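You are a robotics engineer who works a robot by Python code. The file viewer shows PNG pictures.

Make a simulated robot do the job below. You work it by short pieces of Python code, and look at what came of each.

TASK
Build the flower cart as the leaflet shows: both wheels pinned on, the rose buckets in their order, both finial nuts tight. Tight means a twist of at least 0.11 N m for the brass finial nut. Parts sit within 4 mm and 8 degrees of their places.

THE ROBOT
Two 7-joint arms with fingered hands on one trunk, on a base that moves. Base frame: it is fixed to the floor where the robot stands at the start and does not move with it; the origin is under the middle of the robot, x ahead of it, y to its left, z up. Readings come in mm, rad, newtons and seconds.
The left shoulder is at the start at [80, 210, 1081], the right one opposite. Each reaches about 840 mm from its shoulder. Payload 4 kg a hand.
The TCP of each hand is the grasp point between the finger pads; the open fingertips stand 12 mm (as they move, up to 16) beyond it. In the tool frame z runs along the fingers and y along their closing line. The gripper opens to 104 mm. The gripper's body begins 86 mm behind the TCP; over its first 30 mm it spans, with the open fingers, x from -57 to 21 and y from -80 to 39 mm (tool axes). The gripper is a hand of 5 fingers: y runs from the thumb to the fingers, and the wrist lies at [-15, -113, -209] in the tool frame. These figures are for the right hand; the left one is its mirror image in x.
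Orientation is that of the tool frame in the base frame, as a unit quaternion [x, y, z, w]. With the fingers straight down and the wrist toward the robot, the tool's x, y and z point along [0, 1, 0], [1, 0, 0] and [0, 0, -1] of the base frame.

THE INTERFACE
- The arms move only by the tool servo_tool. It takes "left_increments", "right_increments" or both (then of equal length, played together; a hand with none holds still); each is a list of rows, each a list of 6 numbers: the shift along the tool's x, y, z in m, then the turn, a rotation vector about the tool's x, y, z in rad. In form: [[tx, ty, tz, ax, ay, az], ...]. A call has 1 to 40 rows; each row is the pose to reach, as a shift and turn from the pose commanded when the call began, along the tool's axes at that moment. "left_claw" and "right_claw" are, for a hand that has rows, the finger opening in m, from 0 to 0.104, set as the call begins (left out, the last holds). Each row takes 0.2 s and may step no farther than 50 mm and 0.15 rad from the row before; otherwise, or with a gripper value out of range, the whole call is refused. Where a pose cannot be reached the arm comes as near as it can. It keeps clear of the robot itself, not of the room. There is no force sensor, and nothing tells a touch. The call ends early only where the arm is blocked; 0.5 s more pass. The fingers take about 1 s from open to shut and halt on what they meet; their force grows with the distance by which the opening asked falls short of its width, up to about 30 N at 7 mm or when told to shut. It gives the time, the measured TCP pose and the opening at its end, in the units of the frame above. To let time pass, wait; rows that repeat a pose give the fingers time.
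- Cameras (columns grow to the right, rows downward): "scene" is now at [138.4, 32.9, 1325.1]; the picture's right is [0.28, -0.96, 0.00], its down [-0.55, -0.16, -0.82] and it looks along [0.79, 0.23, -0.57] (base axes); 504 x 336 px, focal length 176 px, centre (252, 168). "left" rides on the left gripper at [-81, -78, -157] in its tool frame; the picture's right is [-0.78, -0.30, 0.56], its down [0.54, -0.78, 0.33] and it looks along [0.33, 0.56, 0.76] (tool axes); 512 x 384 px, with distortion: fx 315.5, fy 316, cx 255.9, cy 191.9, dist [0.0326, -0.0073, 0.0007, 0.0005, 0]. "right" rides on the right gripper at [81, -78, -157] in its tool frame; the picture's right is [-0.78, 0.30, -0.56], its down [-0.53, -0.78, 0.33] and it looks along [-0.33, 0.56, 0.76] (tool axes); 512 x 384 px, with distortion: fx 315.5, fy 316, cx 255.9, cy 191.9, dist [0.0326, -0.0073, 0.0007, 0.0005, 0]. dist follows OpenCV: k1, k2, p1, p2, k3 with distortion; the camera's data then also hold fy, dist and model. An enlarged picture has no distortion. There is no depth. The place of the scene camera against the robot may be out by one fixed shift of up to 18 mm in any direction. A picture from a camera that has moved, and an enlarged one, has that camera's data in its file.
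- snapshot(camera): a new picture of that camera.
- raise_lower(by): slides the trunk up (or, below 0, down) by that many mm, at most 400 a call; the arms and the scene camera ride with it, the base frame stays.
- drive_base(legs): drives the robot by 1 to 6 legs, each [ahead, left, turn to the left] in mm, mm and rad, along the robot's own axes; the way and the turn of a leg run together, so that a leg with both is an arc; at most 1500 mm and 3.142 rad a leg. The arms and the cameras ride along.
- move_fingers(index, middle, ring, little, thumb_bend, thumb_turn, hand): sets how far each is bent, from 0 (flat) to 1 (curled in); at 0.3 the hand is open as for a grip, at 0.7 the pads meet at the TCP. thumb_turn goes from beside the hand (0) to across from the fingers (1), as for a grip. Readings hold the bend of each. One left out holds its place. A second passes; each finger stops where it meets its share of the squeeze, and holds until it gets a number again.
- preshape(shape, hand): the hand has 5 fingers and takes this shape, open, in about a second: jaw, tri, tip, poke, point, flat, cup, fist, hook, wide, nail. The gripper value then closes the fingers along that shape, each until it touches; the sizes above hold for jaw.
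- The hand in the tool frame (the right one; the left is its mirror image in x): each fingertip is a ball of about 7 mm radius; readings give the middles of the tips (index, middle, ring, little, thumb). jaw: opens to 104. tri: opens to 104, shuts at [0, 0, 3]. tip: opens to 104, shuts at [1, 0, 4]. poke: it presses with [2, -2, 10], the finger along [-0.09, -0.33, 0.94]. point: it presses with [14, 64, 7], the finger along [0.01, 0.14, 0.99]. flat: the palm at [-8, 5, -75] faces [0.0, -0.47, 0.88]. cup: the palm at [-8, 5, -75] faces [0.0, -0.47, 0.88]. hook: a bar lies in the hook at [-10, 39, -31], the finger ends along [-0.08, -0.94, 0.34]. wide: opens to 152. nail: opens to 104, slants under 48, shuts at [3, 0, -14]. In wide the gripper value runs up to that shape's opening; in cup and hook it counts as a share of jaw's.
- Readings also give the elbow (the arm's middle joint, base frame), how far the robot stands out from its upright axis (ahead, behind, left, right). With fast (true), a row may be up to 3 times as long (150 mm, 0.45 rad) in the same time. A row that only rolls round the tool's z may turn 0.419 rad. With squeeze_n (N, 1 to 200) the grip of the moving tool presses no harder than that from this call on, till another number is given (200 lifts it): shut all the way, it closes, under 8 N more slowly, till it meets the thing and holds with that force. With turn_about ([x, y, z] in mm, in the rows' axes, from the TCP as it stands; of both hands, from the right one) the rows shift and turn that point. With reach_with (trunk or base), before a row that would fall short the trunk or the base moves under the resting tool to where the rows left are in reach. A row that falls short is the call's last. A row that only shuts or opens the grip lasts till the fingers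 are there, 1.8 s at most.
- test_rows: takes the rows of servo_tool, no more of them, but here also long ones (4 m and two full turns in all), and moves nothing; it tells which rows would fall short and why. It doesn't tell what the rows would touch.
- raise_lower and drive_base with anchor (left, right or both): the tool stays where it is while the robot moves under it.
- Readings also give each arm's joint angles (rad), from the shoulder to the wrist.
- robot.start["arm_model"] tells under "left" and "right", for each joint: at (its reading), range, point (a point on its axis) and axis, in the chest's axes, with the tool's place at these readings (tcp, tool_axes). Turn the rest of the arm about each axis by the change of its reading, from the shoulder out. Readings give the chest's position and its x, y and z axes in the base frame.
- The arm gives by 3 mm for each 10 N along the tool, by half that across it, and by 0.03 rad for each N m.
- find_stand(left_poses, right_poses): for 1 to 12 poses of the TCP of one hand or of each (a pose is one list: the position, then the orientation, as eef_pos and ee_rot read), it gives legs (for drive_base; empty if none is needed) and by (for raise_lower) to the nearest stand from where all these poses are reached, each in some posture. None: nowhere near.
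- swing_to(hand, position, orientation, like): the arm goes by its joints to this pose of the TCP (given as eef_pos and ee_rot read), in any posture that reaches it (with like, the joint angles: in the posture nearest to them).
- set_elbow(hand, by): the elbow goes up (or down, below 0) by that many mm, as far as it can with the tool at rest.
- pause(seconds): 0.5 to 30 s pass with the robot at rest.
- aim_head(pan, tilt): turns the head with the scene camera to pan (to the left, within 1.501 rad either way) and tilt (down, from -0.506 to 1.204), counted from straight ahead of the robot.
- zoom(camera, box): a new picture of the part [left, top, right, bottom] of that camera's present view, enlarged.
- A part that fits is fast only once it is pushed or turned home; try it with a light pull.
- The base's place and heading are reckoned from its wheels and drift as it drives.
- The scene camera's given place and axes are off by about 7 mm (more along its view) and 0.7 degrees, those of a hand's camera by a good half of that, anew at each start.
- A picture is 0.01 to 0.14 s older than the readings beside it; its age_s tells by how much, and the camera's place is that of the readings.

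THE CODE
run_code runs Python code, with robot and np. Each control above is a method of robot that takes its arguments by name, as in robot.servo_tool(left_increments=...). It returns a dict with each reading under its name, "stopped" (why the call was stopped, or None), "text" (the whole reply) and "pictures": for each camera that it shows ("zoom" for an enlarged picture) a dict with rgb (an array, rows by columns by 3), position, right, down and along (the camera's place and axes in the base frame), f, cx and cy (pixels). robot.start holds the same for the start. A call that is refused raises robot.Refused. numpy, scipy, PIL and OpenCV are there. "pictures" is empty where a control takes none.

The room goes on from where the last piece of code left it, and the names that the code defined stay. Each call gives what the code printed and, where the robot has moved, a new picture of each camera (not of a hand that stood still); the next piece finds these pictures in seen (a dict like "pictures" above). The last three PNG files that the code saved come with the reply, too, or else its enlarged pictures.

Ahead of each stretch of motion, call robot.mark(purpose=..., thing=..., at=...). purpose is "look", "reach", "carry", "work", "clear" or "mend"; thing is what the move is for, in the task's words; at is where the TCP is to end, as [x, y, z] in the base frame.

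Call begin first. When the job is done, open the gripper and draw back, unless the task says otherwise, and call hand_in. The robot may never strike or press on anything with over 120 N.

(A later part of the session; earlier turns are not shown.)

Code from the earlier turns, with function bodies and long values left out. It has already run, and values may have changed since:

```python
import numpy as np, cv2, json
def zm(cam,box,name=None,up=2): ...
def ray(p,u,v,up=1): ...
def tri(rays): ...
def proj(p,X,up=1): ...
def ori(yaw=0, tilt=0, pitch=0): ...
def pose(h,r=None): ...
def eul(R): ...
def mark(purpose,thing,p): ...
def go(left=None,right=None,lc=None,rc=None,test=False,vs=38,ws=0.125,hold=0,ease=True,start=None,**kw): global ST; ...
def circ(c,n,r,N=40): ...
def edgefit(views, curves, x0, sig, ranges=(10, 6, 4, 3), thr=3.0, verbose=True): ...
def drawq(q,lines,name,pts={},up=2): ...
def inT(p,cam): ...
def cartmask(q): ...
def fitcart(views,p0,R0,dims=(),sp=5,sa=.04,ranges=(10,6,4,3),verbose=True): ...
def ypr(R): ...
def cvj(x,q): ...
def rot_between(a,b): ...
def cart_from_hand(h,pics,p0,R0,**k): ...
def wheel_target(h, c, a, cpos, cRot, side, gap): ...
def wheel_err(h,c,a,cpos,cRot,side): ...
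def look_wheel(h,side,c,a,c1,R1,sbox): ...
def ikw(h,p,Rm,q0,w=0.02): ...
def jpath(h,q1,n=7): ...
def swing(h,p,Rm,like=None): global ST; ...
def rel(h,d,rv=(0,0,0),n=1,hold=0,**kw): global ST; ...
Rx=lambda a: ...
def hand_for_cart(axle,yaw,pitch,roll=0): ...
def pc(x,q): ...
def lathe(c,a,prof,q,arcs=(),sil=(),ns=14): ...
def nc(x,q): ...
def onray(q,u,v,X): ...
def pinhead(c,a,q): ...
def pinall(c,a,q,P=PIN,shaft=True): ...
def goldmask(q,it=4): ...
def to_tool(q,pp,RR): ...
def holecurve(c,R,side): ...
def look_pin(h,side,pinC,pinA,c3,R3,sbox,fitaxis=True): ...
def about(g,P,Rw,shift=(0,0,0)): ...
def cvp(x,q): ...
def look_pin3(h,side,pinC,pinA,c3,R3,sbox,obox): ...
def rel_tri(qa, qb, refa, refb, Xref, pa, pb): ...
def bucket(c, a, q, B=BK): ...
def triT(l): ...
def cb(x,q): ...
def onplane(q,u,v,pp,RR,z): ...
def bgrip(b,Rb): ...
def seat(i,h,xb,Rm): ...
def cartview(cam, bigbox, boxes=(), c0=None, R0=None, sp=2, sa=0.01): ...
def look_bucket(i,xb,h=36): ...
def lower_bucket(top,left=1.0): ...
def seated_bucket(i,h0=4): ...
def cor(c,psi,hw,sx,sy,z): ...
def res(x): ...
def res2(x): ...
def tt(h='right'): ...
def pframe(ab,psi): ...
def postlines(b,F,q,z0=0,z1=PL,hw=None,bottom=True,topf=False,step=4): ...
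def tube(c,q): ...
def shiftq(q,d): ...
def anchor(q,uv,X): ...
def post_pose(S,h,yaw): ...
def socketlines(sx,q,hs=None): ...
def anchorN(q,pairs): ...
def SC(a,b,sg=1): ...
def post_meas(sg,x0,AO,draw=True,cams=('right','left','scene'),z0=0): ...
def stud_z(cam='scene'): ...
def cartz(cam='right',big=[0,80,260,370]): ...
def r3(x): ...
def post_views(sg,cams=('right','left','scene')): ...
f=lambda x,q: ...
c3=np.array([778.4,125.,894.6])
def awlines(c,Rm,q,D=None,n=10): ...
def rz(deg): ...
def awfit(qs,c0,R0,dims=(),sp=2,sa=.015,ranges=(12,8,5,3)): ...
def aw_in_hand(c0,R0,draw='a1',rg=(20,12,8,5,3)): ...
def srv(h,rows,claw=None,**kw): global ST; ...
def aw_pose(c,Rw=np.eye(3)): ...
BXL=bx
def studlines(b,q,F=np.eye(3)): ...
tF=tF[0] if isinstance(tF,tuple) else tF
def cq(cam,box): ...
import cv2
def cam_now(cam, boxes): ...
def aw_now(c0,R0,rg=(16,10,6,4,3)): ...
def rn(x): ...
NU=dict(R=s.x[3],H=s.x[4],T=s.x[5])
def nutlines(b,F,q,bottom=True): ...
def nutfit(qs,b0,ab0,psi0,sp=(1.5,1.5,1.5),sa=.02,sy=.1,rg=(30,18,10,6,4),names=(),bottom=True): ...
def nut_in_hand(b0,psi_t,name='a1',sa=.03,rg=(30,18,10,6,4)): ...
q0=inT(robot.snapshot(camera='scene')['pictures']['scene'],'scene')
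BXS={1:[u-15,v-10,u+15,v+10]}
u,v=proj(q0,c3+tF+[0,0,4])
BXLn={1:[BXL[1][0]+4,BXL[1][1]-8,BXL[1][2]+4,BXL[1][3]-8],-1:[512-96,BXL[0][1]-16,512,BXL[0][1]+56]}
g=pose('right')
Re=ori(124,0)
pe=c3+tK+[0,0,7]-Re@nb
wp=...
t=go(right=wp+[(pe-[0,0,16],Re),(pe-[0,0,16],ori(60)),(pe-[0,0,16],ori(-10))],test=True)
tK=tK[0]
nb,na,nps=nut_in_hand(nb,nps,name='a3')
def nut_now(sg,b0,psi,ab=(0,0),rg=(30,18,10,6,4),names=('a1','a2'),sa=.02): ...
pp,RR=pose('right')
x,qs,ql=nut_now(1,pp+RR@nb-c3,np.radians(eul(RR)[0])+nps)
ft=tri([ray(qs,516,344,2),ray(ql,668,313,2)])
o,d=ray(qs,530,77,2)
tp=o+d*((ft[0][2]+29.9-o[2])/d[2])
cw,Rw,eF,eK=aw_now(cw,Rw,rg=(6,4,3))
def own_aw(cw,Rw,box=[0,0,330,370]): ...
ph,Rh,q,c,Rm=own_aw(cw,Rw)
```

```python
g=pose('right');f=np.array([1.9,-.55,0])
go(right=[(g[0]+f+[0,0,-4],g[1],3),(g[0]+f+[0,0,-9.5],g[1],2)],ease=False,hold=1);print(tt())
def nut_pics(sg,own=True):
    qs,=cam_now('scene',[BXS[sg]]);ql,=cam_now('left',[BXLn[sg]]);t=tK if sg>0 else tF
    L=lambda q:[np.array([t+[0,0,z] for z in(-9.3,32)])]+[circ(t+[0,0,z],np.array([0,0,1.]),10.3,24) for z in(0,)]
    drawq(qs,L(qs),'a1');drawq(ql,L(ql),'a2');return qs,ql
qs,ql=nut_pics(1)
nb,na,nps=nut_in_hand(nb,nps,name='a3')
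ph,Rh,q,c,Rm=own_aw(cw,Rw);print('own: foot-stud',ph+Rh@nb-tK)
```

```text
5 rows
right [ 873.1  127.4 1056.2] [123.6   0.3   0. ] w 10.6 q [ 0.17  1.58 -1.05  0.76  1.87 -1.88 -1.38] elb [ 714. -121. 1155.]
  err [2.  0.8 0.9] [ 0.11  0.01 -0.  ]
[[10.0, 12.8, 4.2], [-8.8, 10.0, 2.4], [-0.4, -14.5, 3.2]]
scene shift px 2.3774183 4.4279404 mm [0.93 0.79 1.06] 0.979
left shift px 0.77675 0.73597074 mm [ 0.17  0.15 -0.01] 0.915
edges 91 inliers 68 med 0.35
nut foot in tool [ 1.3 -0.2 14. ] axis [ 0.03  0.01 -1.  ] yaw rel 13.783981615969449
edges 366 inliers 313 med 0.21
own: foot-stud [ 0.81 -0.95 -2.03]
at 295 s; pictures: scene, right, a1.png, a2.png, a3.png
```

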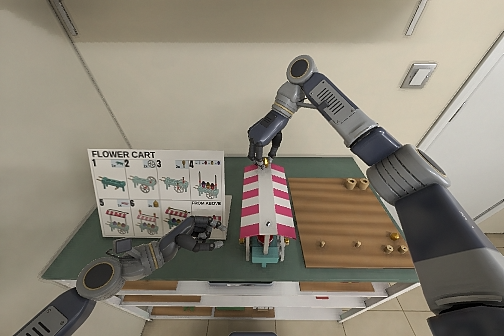

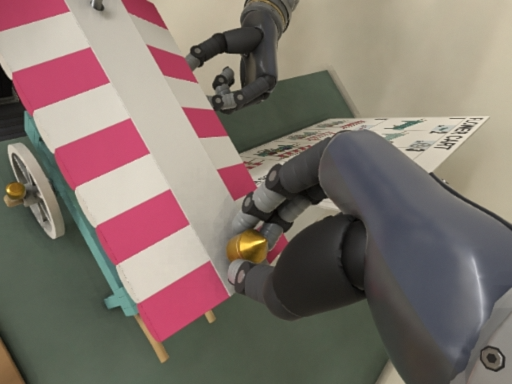

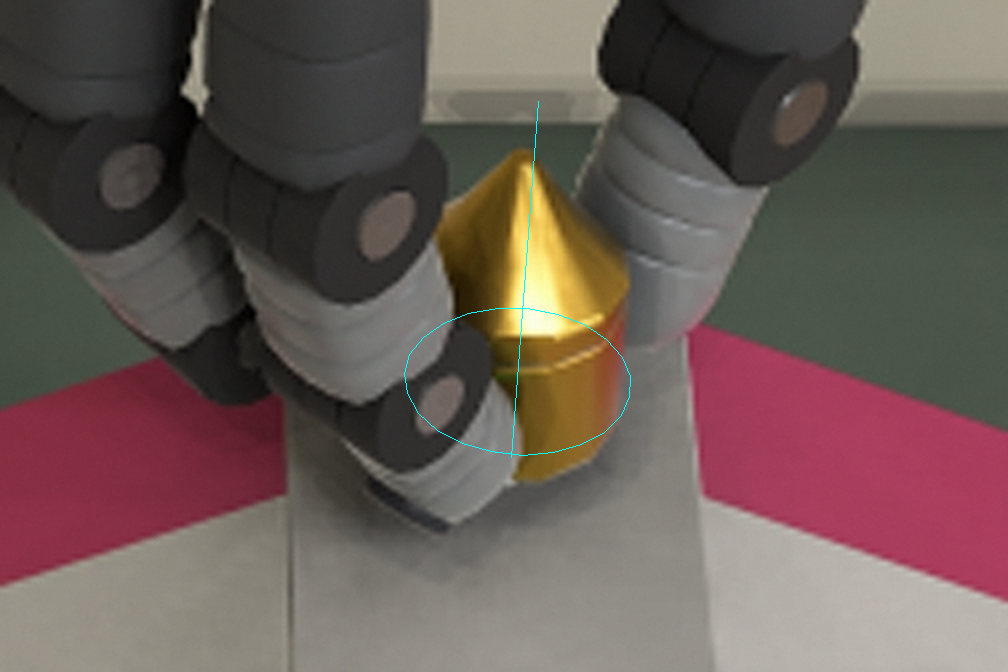

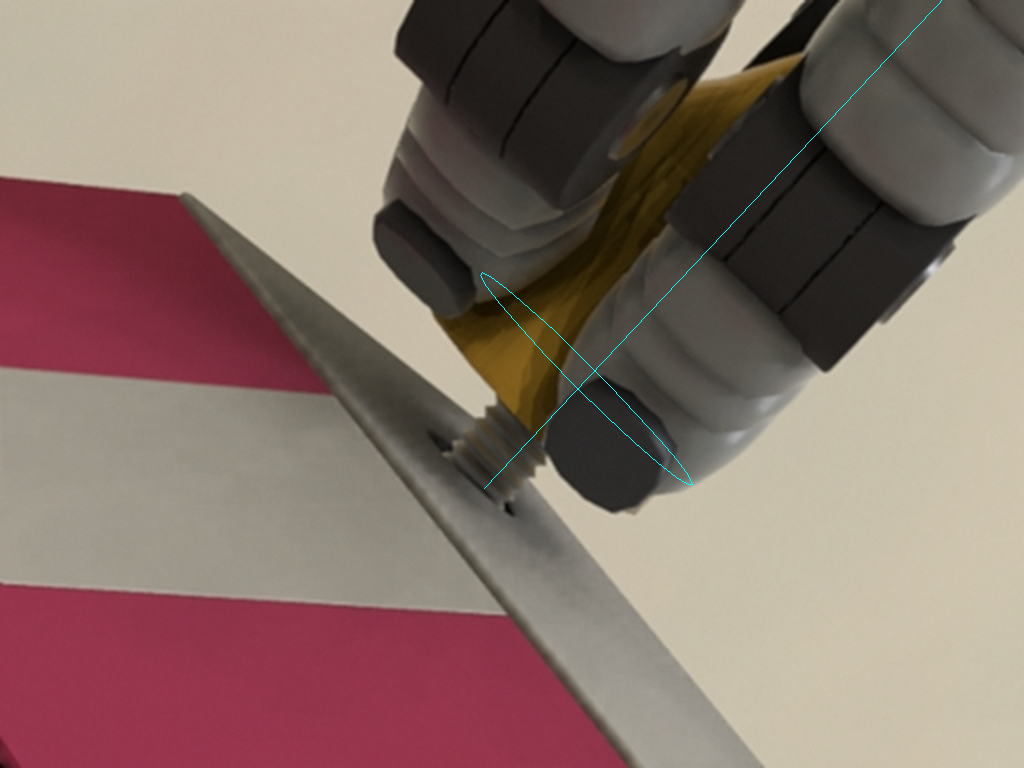

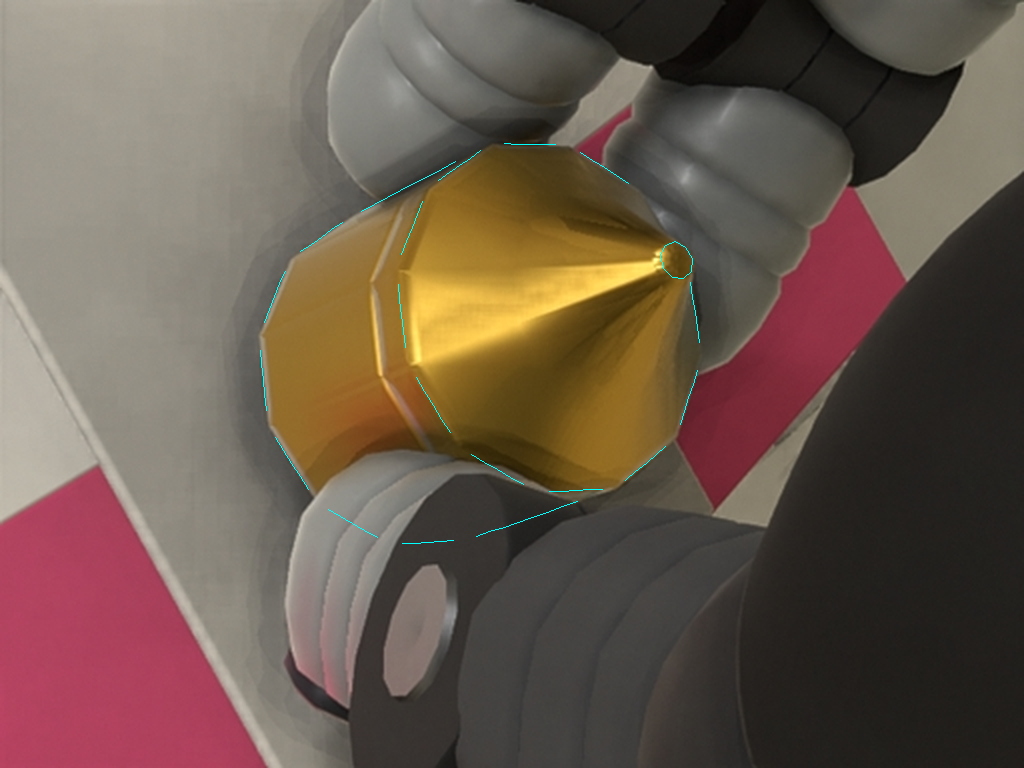

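```python
g=pose('right')
go(right=[(g[0]+[0,-.3,-3],g[1],1.5)],ease=False,hold=1);print(tt())
qs,ql=nut_pics(1)
nb,na,nps=nut_in_hand(np.array([.2,.2,12.5]),nps,name='a3')
```

```text
3 rows
right [ 872.4  127.1 1052.8] [123.6   0.3   0. ] w 10.5 q [ 0.17  1.58 -1.05  0.76  1.87 -1.88 -1.38] elb [ 718. -119. 1150.]
  err [-0.7 -0.1 -0.4] [0. 0. 0.]
[[10.0, 12.8, 4.2], [-8.8, 10.0, 2.4], [-0.4, -14.5, 3.2]]
scene shift px 2.4380636 4.3073945 mm [0.91 0.81 1.03] 0.98
left shift px 0.75982624 0.5351048 mm [ 0.14  0.14 -0.03] 0.915
edges 87 inliers 64 med 0.36
nut foot in tool [ 1.1  -0.61 11.61] axis [-0.    0.01 -1.  ] yaw rel 13.323012777951678
at 296 s; pictures: scene, a1.png, a2.png, a3.png
```

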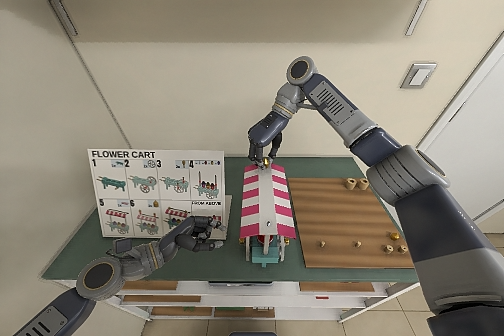

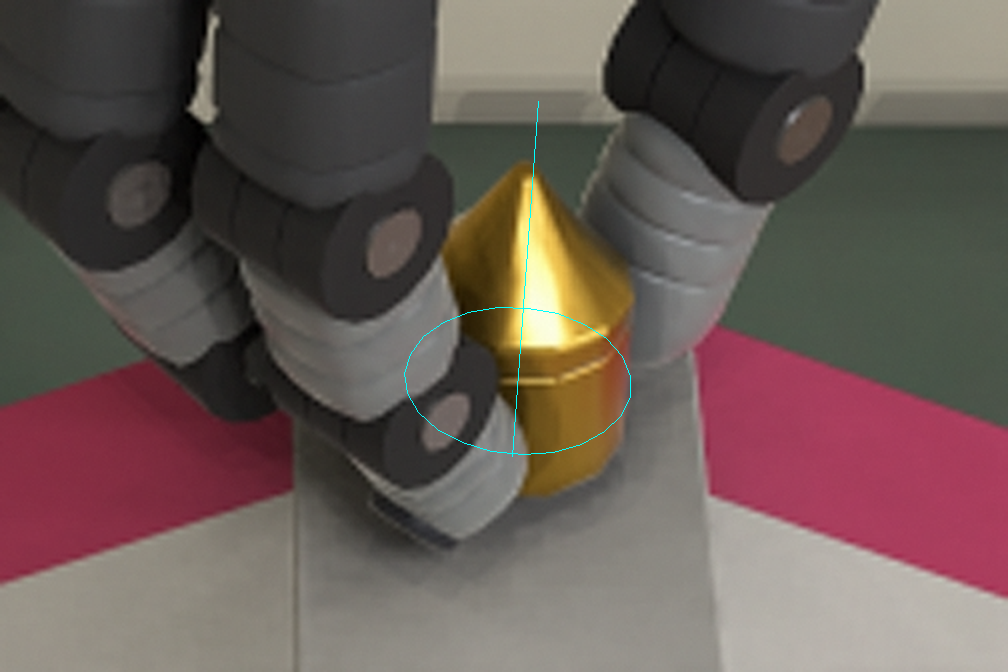

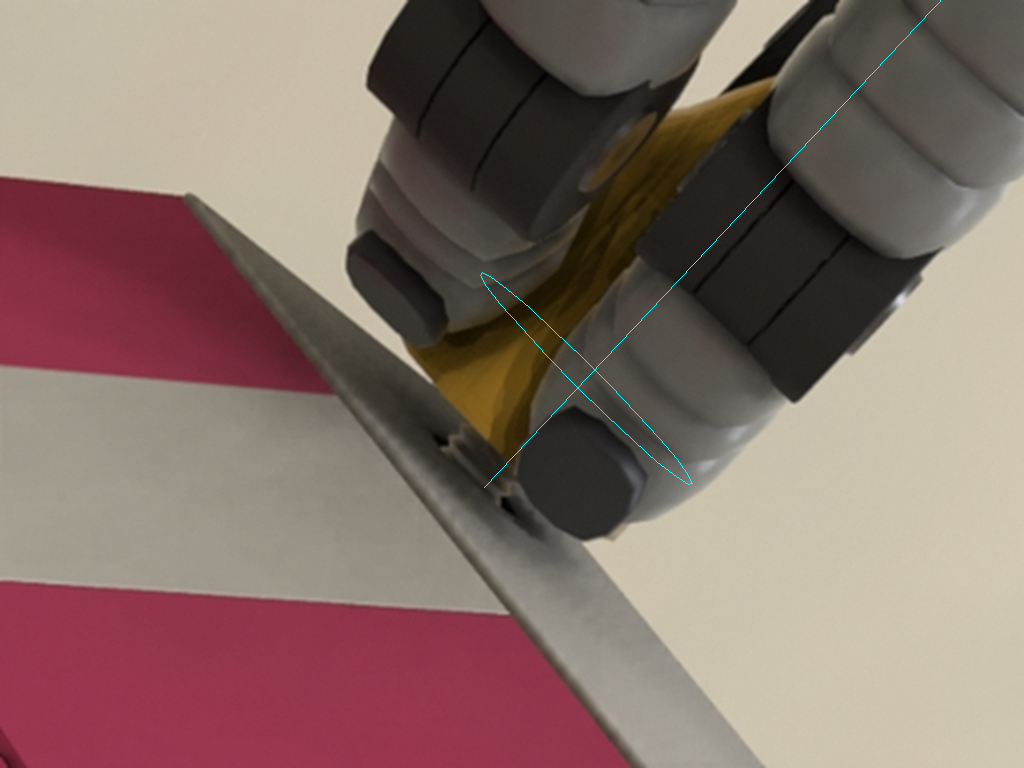

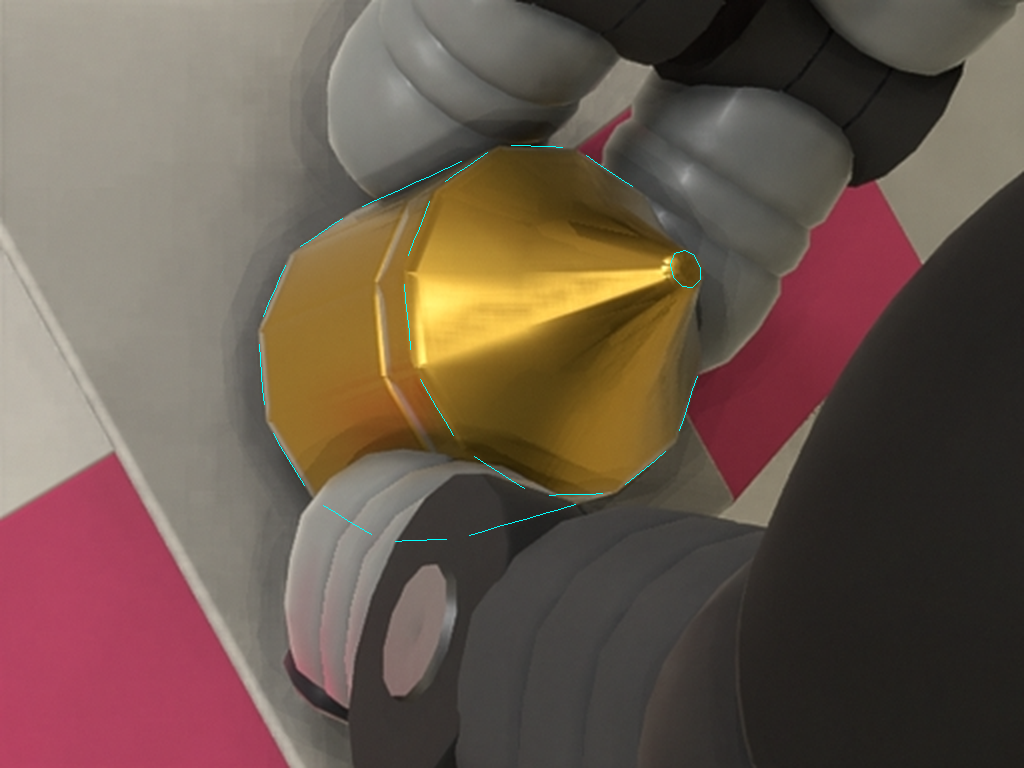

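```python
def twist(deg,ax=(.3,0),dz=0.,step=7.,claw=None,shift=(0,0),hold=0,ease=True,test=False,**kw):
    # deg>0: clockwise seen from above (about the tool's z, which points down)
    n=max(1,int(np.ceil(abs(deg)/step)));s=np.arange(1,n+1)/n
    if ease and n>=4:
        w=np.ones(n+1);w[0]=w[-1]=.5;s=np.cumsum(w)/w.sum()
    a=np.array([ax[0],ax[1],0.]);rows=[]
    for t in s:
        Rm=rz(deg*t);p=a-Rm@a+np.array([shift[0],shift[1],dz])*t;rows.append([*p,0,0,deg*t])
    rows+=[rows[-1]]*hold
    if test:return robot.test_rows(right_increments=[[r[0]/1e3,r[1]/1e3,r[2]/1e3,0.,0.,float(np.radians(r[5]))] for r in rows])
    return srv('right',rows,claw,**kw)
mark('work','finial nut',pose('right')[0])
twist(60,dz=.3);print(tt())
qs,ql=nut_pics(1)
nb,na,nps=nut_in_hand(np.array([.5,-.2,12.]),nps,name='a3')
```

```text
right [ 872.7  126.5 1052.4] [63.8  0.   0.2] w 9.5 stopped None
[[8.8, 13.2, 4.5], [-8.5, 11.3, 4.0], [-1.3, -15.1, 3.1]]
scene shift px 2.0950525 0.09760882 mm [0.01 0.67 0.02] 0.979
left shift px 0.06133056 0.28091288 mm [0.05 0.02 0.03] 0.9
edges 83 inliers 65 med 0.28
nut foot in tool [-0.66 -1.94 11.71] axis [-0.01  0.02 -1.  ] yaw rel 16.71118551808416
at 298 s; pictures: scene, right, a1.png, a2.png, a3.png
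```

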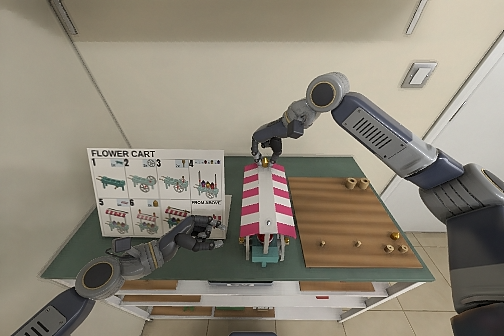

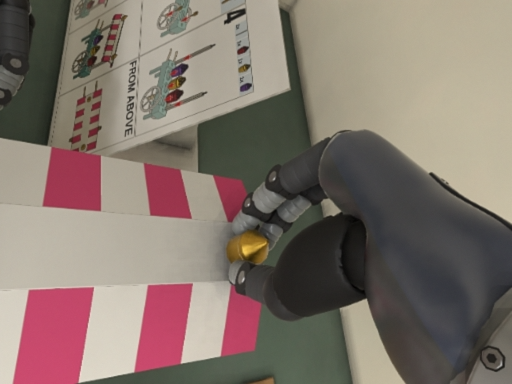

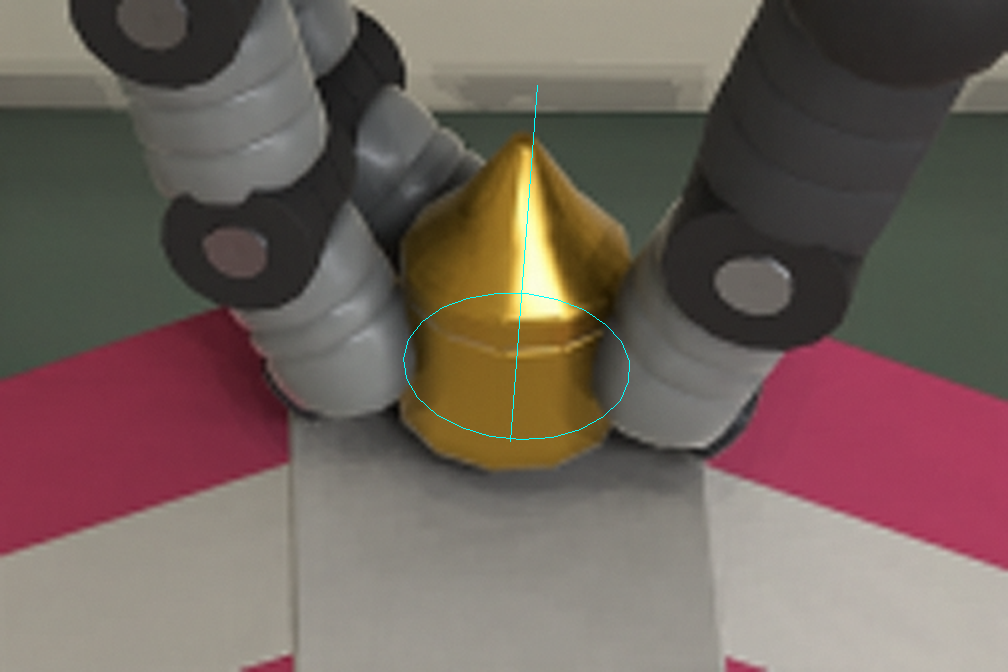

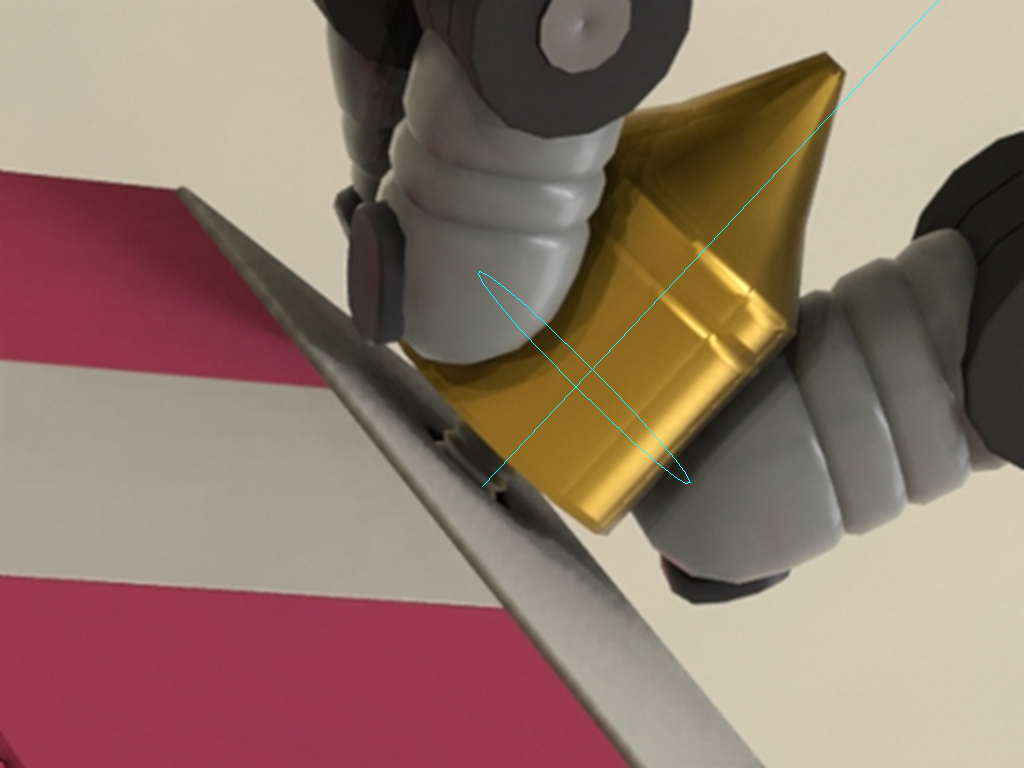

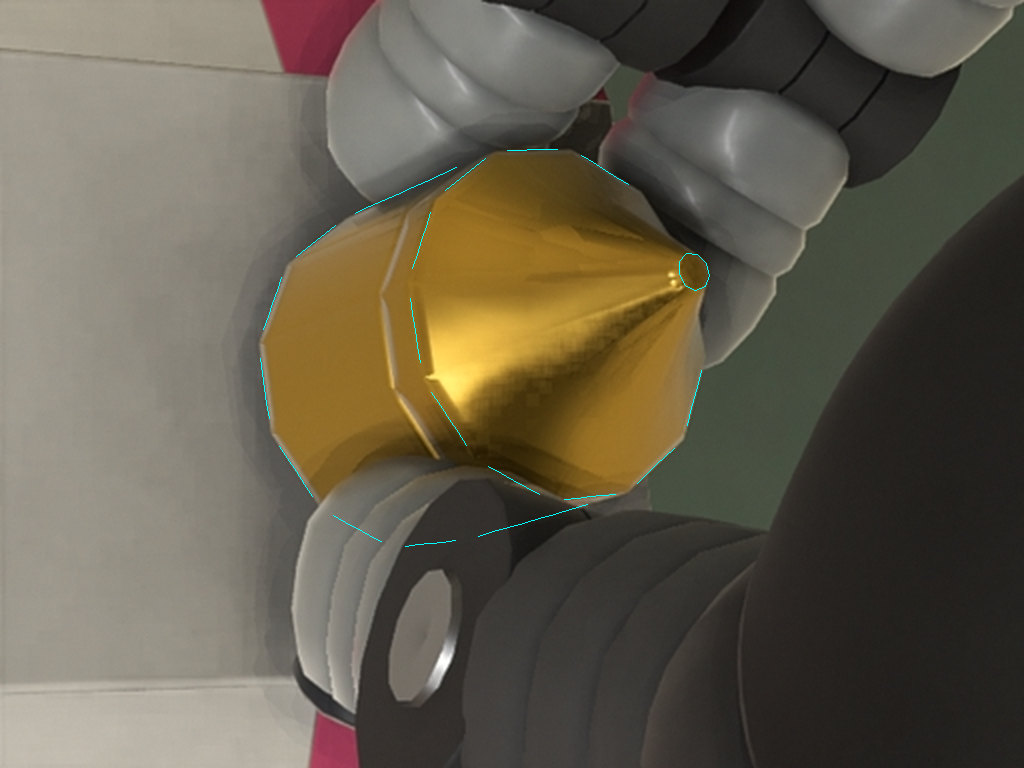

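```python
def tip_z(ql,t):
    hsv=cv2.cvtColor(ql['rgb'],cv2.COLOR_RGB2HSV).astype(int);m=(hsv[...,0]>12)&(hsv[...,0]<32)&(hsv[...,1]>130)&(hsv[...,2]>45)
    m=cv2.morphologyEx(m.astype(np.uint8),cv2.MORPH_OPEN,np.ones((2,2),np.uint8))>0
    v,u=np.nonzero(m);D=ql['along'][None]+((u-ql['cx'])/ql['f'])[:,None]*ql['right']+((v-ql['cy'])/ql['f'])[:,None]*ql['down']
    o=ql['position'];hd=(t-o)[:2];s=(hd@hd)/(D[:,:2]@hd);P=o+D*s[:,None]
    k=np.argsort(-P[:,2])[:25];return P[k,2].mean()-t[2],np.cross(hd/np.linalg.norm(hd),(P[k].mean(0)-t)[:2])
print('before',tip_z(ql,tK))
twist(72,dz=.3);print(tt())
qs,ql=nut_pics(1);print('after',tip_z(ql,tK))
nb,na,nps=nut_in_hand(np.array([0,-1,12.]),nps,name='a3')
```

```text
before (np.float64(23.451327060393595), array(1.87))
right [ 871.5  125.4 1052.8] [-8.1  0.2  0. ] w 8.6 stopped None
[[8.8, 13.2, 4.5], [-8.5, 11.3, 4.0], [-1.3, -15.2, 3.5]]
scene shift px 1.8739659 3.3927476 mm [0.71 0.62 0.81] 0.981
left shift px 0.13674831 0.18801868 mm [0.04 0.03 0.01] 0.915
after (np.float64(23.07697928293095), array(1.74))
edges 88 inliers 71 med 0.29
nut foot in tool [ 0.47 -0.77 13.08] axis [ 0.01  0.02 -1.  ] yaw rel 16.24780986394352
at 301 s; pictures: scene, right, a1.png, a2.png, a3.png
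```

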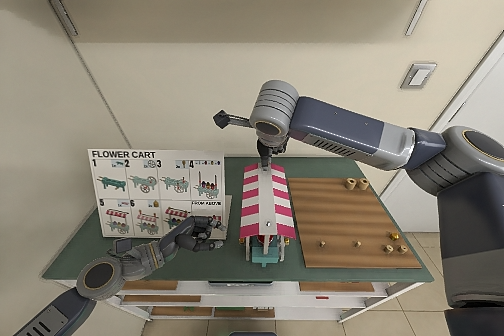

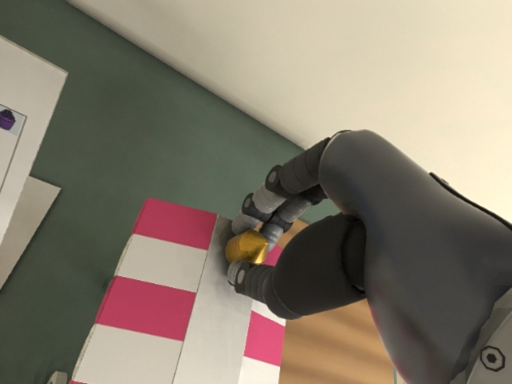

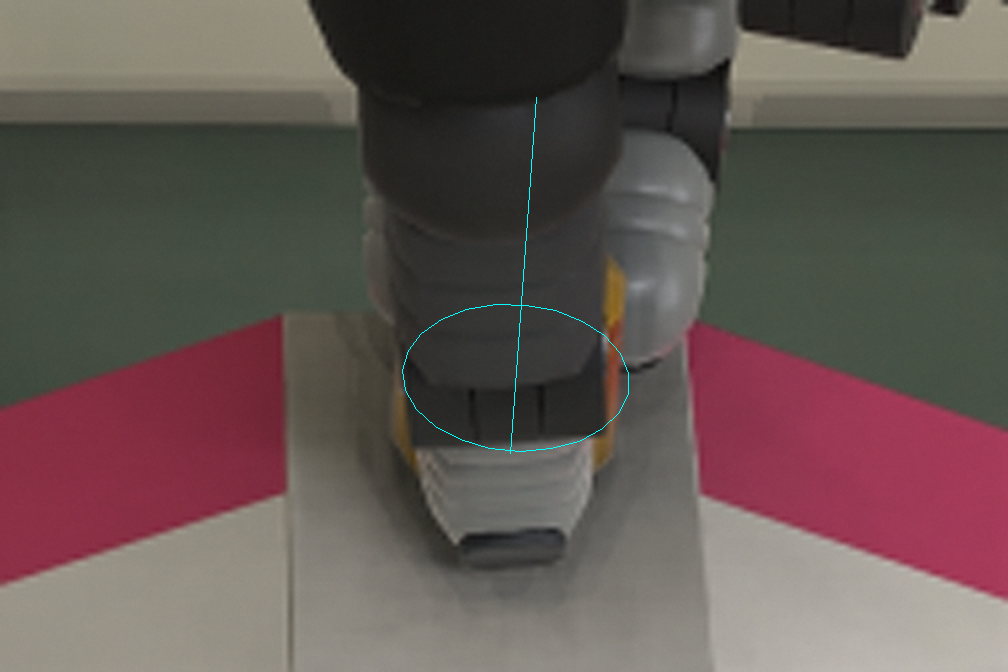

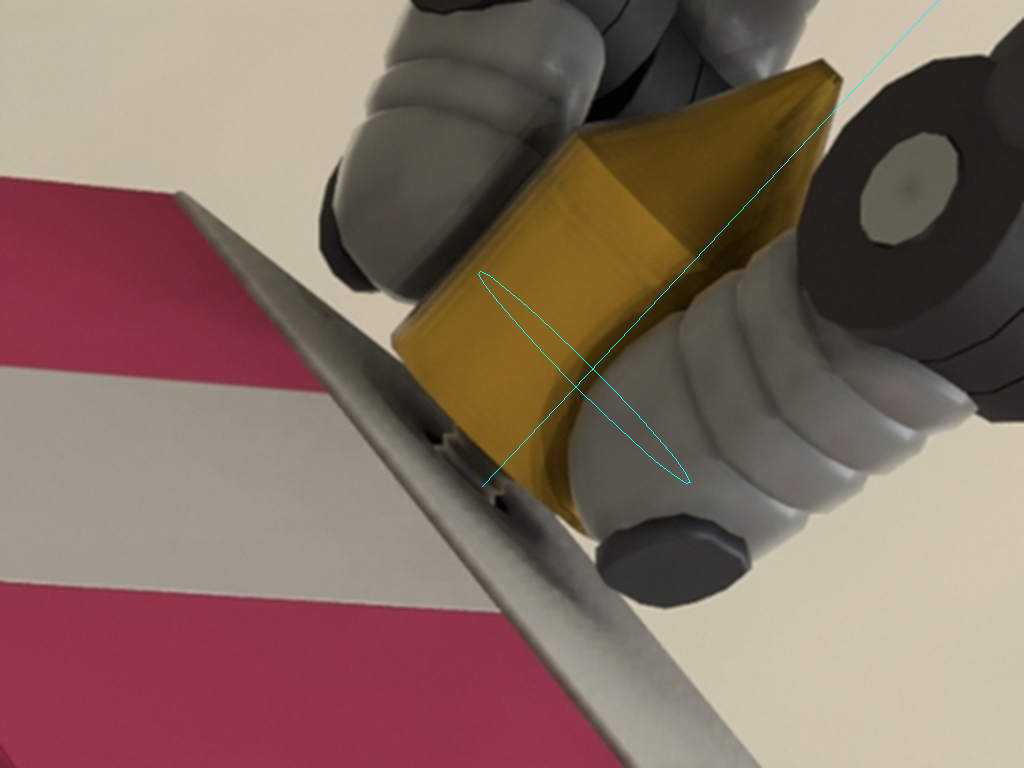

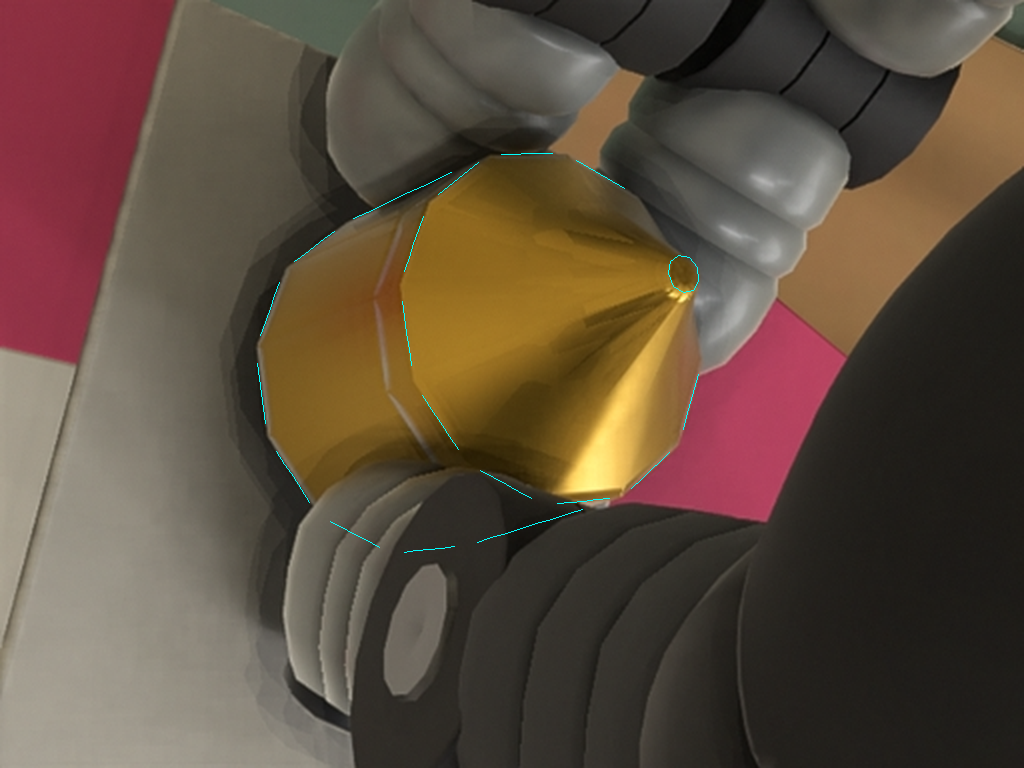

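```python
def rewind(deg,lift=0.,shift=(0,0),claw=34,step=15.,over=1.5):
    # let go and turn the hand back counter-clockwise; shift is in the tool's present axes
    n=int(np.ceil(deg/step));w=np.ones(n+1);w[0]=w[-1]=.5;s=np.cumsum(w)/w.sum()
    p=[shift[0],shift[1],-lift-over]
    rows=[[0,0,0,0,0,0],[*p,0,0,0]]+[[*p,0,0,-deg*t] for t in s]+[[p[0],p[1],-lift,0,0,-deg]]
    return srv('right',rows,claw)
rewind(138,lift=2.0,shift=(.3,-.8))
nb,na,nps=nut_in_hand(np.array([0,0,15.]),np.radians((16.2+138+15)%30-15),name='a3',sa=.01)
qs,ql=nut_pics(1);print(tip_z(ql,tK),tt())
```

```text
right [ 872.6  125.3 1051.7] [129.6   0.2  -0.1] w 34.1 stopped None
edges 109 inliers 78 med 0.49
nut foot in tool [ 1.39  1.33 10.75] axis [ 0.06 -0.06 -1.  ] yaw rel -1.7487794930889997
scene shift px 2.4821565 0.6320994 mm [0.12 0.8  0.15] 0.985
left shift px 0.5106476 0.48361364 mm [ 0.11  0.1  -0.  ] 0.916
(np.float64(20.321692912406036), array(2.51)) [[7.9, 24.4, 3.8], [-9.4, 23.4, 3.7], [-0.1, -25.0, 2.8]]
at 305 s; pictures: scene, right, a3.png, a1.png, a2.png
```

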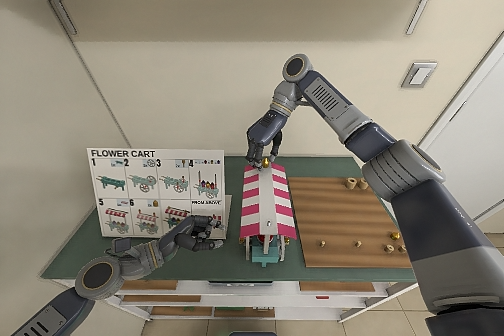

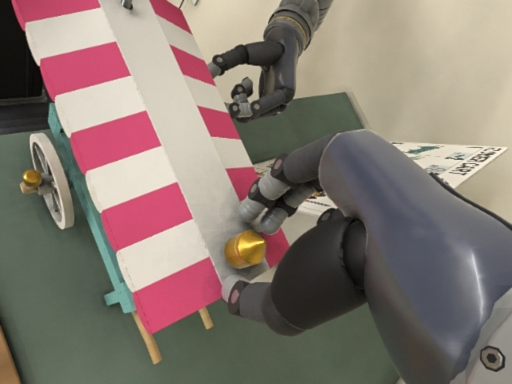

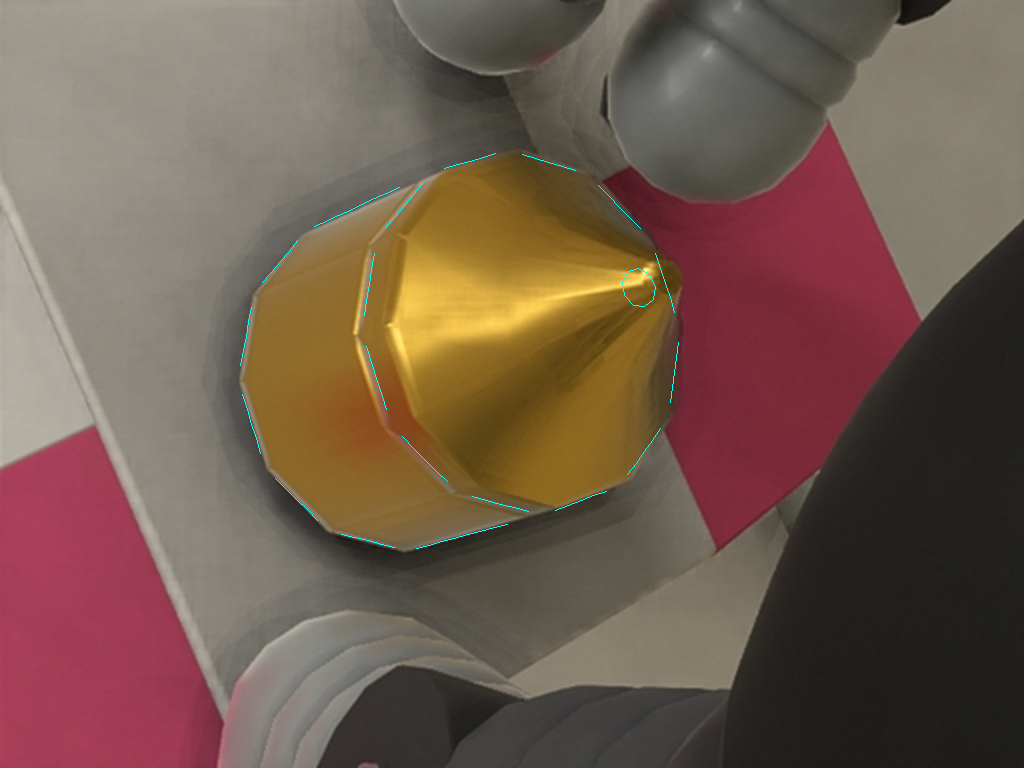

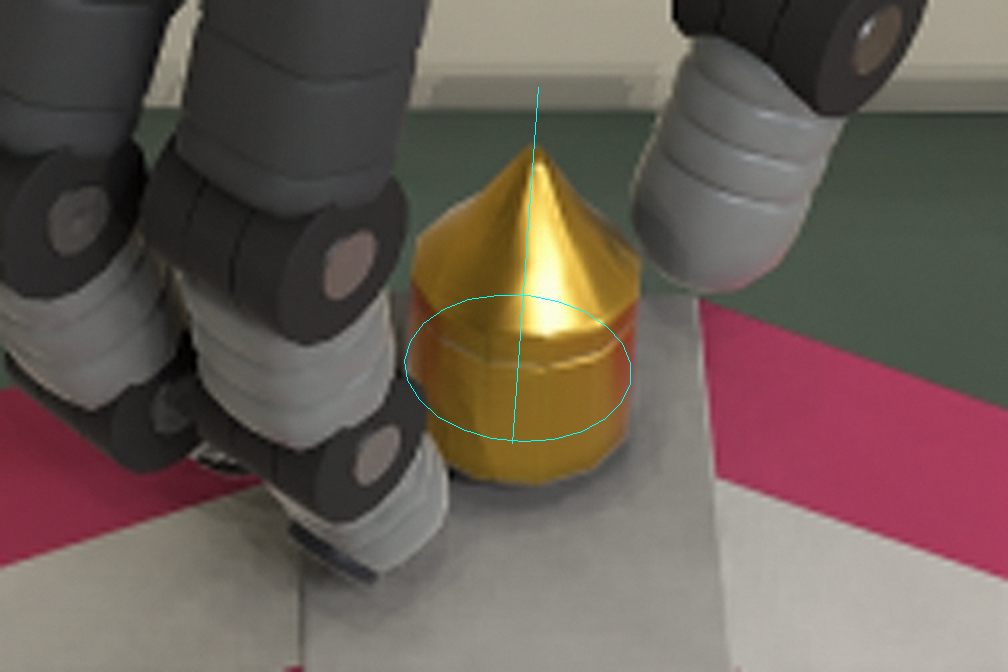

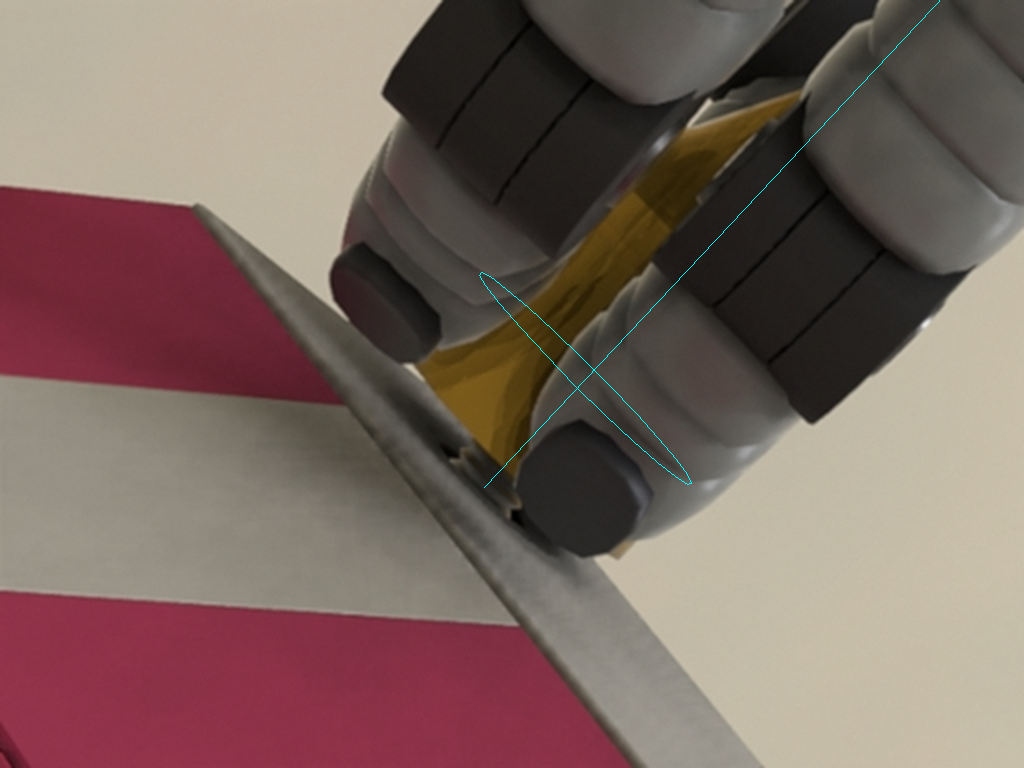

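```python
def nutlines(b,F,q,bottom=True):
    R_,H=NU['R'],NU['H'];cam=F.T@(q['position']-b);L=[]
    V=lambda k,z,r=R_:b+F@[r*np.cos(k*np.pi/6),r*np.sin(k*np.pi/6),z]
    vis=[np.cos((k+.5)*np.pi/6)*cam[0]+np.sin((k+.5)*np.pi/6)*cam[1]>R_ for k in range(12)]
    steep=(cam[2]-H)/np.hypot(*cam[:2])
    for k in range(12):
        n=np.array([np.cos((k+.5)*np.pi/6),np.sin((k+.5)*np.pi/6)])@cam[:2]/np.hypot(*cam[:2])
        if n*1.35+steep>.12 and not (vis[k] and steep>.8):L.append(np.linspace(V(k,H),V(k+1,H),7)[1:-1])
        if vis[k] and bottom:L.append(np.linspace(V(k,.3),V(k+1,.3),7)[1:-1])
        if vis[k]!=vis[k-1]:L.append(np.linspace(V(k,1.5),V(k,13),8))
    return L
AWZ=cw[2]
def nut_hand(gap,psi0,name='a3',box=[0,0,330,370],b0=(0,0)):
    # awning gives the plane; the nut's outline gives its place and turn
    global cw_t
    pp,RR=pose('right');ph,Rh,q,c,Rm=own_aw(cw,Rw,box)
    qa=inT(zm('right',[205,215,295,290]),'right');up=Rm[:,2]
    b=pp+RR@[b0[0],b0[1],0];b=b+up*(gap-(b-c)@up);yw=np.radians(eul(RR)[0]);best=None
    for dps in(0,10,-10):
        x=np.r_[0,0,yw+psi0+np.radians(dps)]
        F0=pframe(up[:2],x[2]);loc=[(l-b)@F0 for l in nutlines(b,F0,qa)]
        f=lambda x,q:[b+np.r_[x[:2],-(up[:2]@x[:2])]+l@pframe(up[:2],x[2]).T for l in loc]
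        x=edgefit([qa],f,x,[2,2,.1],(30,18,10,6,4,3),verbose=False)
        G=cv2.GaussianBlur(qa['rgb'].astype(np.float32),(0,0),.8);gm=np.sqrt((cv2.Sobel(G,-1,1,0)**2+cv2.Sobel(G,-1,0,1)**2).sum(2))
        uv=proj(qa,np.vstack(f(x,qa)));sc=np.minimum(cv2.remap(gm,uv[None,:,0].astype(np.float32),uv[None,:,1].astype(np.float32),cv2.INTER_LINEAR),120).mean()
        if best is None or sc>best[0]:best=(sc,x,f(x,qa))
    sc,x,L=best;bb=b+np.r_[x[:2],0]
    if name:drawq(qa,L+[circ(bb+up*NU['T'],up,1.05,12)],name)
    bt=RR.T@(bb-pp);ps=(np.degrees(x[2]-yw)+15)%30-15
    aw_yaw=np.degrees(np.arctan2(-Rm[1,0],-Rm[0,0]));pa=(np.degrees(x[2])-aw_yaw+15)%30-15
    print('nut foot in tool',bt,'turn vs hand',round(ps,1),'vs awning',round(pa,1),'awning yaw',round(aw_yaw,2),'hand vs awning',np.round(eul(Rh),2),'awning up in tool',RR.T@up,'score',round(sc))
    return bt,np.radians(ps)
nb,nps=nut_hand(2.1,nps,b0=(1,0))
```

```text
edges 378 inliers 318 med 0.22
nut foot in tool [ 0.37  2.3  13.82] turn vs hand -1.0 vs awning 8.5 awning yaw 0.18 hand vs awning [129.41   0.23  -0.06] awning up in tool [ 0. -0. -1.] score 100
at 305 s; pictures: a3.png
```

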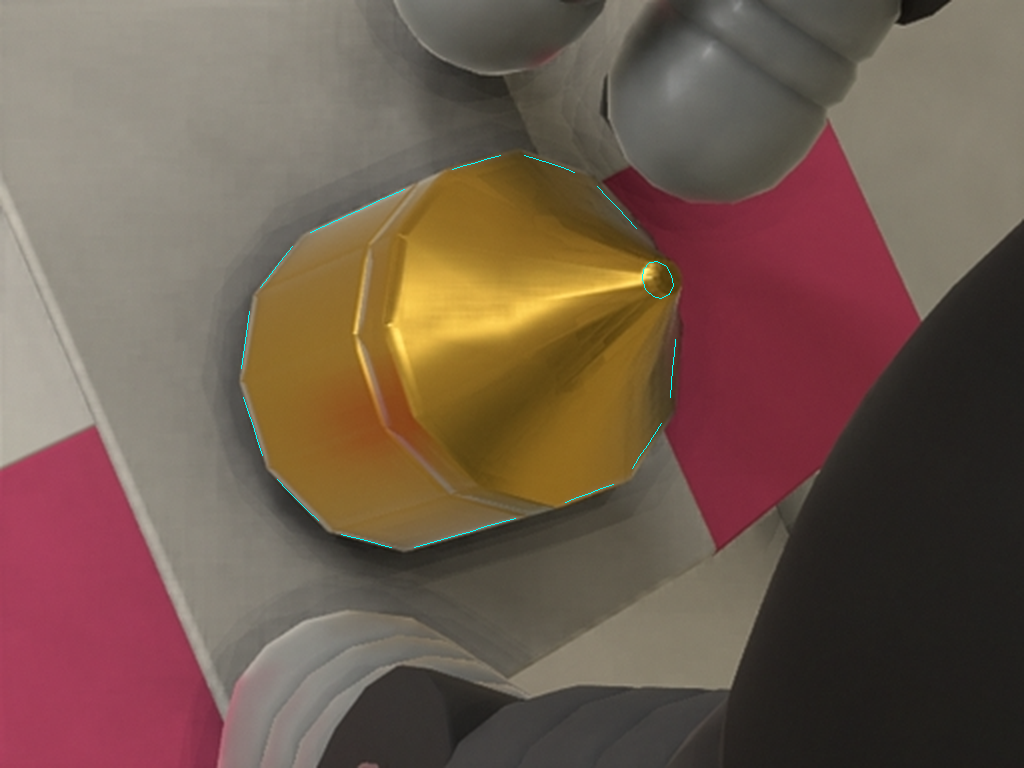

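```python
def close_on(bt,zt=14.3,sq=8,hold=4):
    d=[bt[0]-0.,bt[1]+.3,bt[2]-zt];srv('right',[[*d,0,0,0]]*(1+hold),claw=0,squeeze_n=sq);print(tt())
close_on(nb)
nb,nps=nut_hand(2.1,nps,name=None)
twist(136,ax=nb[:2],dz=.5);print(tt())
qs,ql=nut_pics(1);print('after',tip_z(ql,tK))
nb,nps=nut_hand(1.6,nps,box=[0,130,400,384])
```

```text
right [ 868.7  128.  1053.4] [129.5   0.3   0. ] w 13.4 stopped None
[[8.8, 15.3, 4.1], [-8.6, 9.5, 3.7], [0.3, -19.6, 2.8]]
edges 382 inliers 315 med 0.22
nut foot in tool [-0.72 -1.68 14.7 ] turn vs hand -1.1 vs awning 8.3 awning yaw 0.12 hand vs awning [129.38   0.35   0.24] awning up in tool [ 0.01  0.   -1.  ] score 85
right [ 872.7  125.8 1054.4] [-6.3 -0.2  0.1] w 13.1 stopped None
[[8.3, 12.3, 3.7], [-8.6, 9.5, 3.7], [0.6, -16.4, 3.3]]
scene shift px 2.9681797 -0.037842084 mm [-0.03  0.95 -0.02] 0.985
left shift px 0.4437536 0.6546658 mm [0.14 0.1  0.03] 0.908
after (np.float64(23.01455436800464), array(4.37))
edges 164 inliers 136 med 0.37
nut foot in tool [ 1.79  0.12 16.37] turn vs hand 2.0 vs awning -4.4 awning yaw 0.09 hand vs awning [-6.43  0.78  0.51] awning up in tool [ 0.01  0.01 -1.  ] score 90
at 311 s; pictures: scene, right, a1.png, a2.png, a3.png
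```

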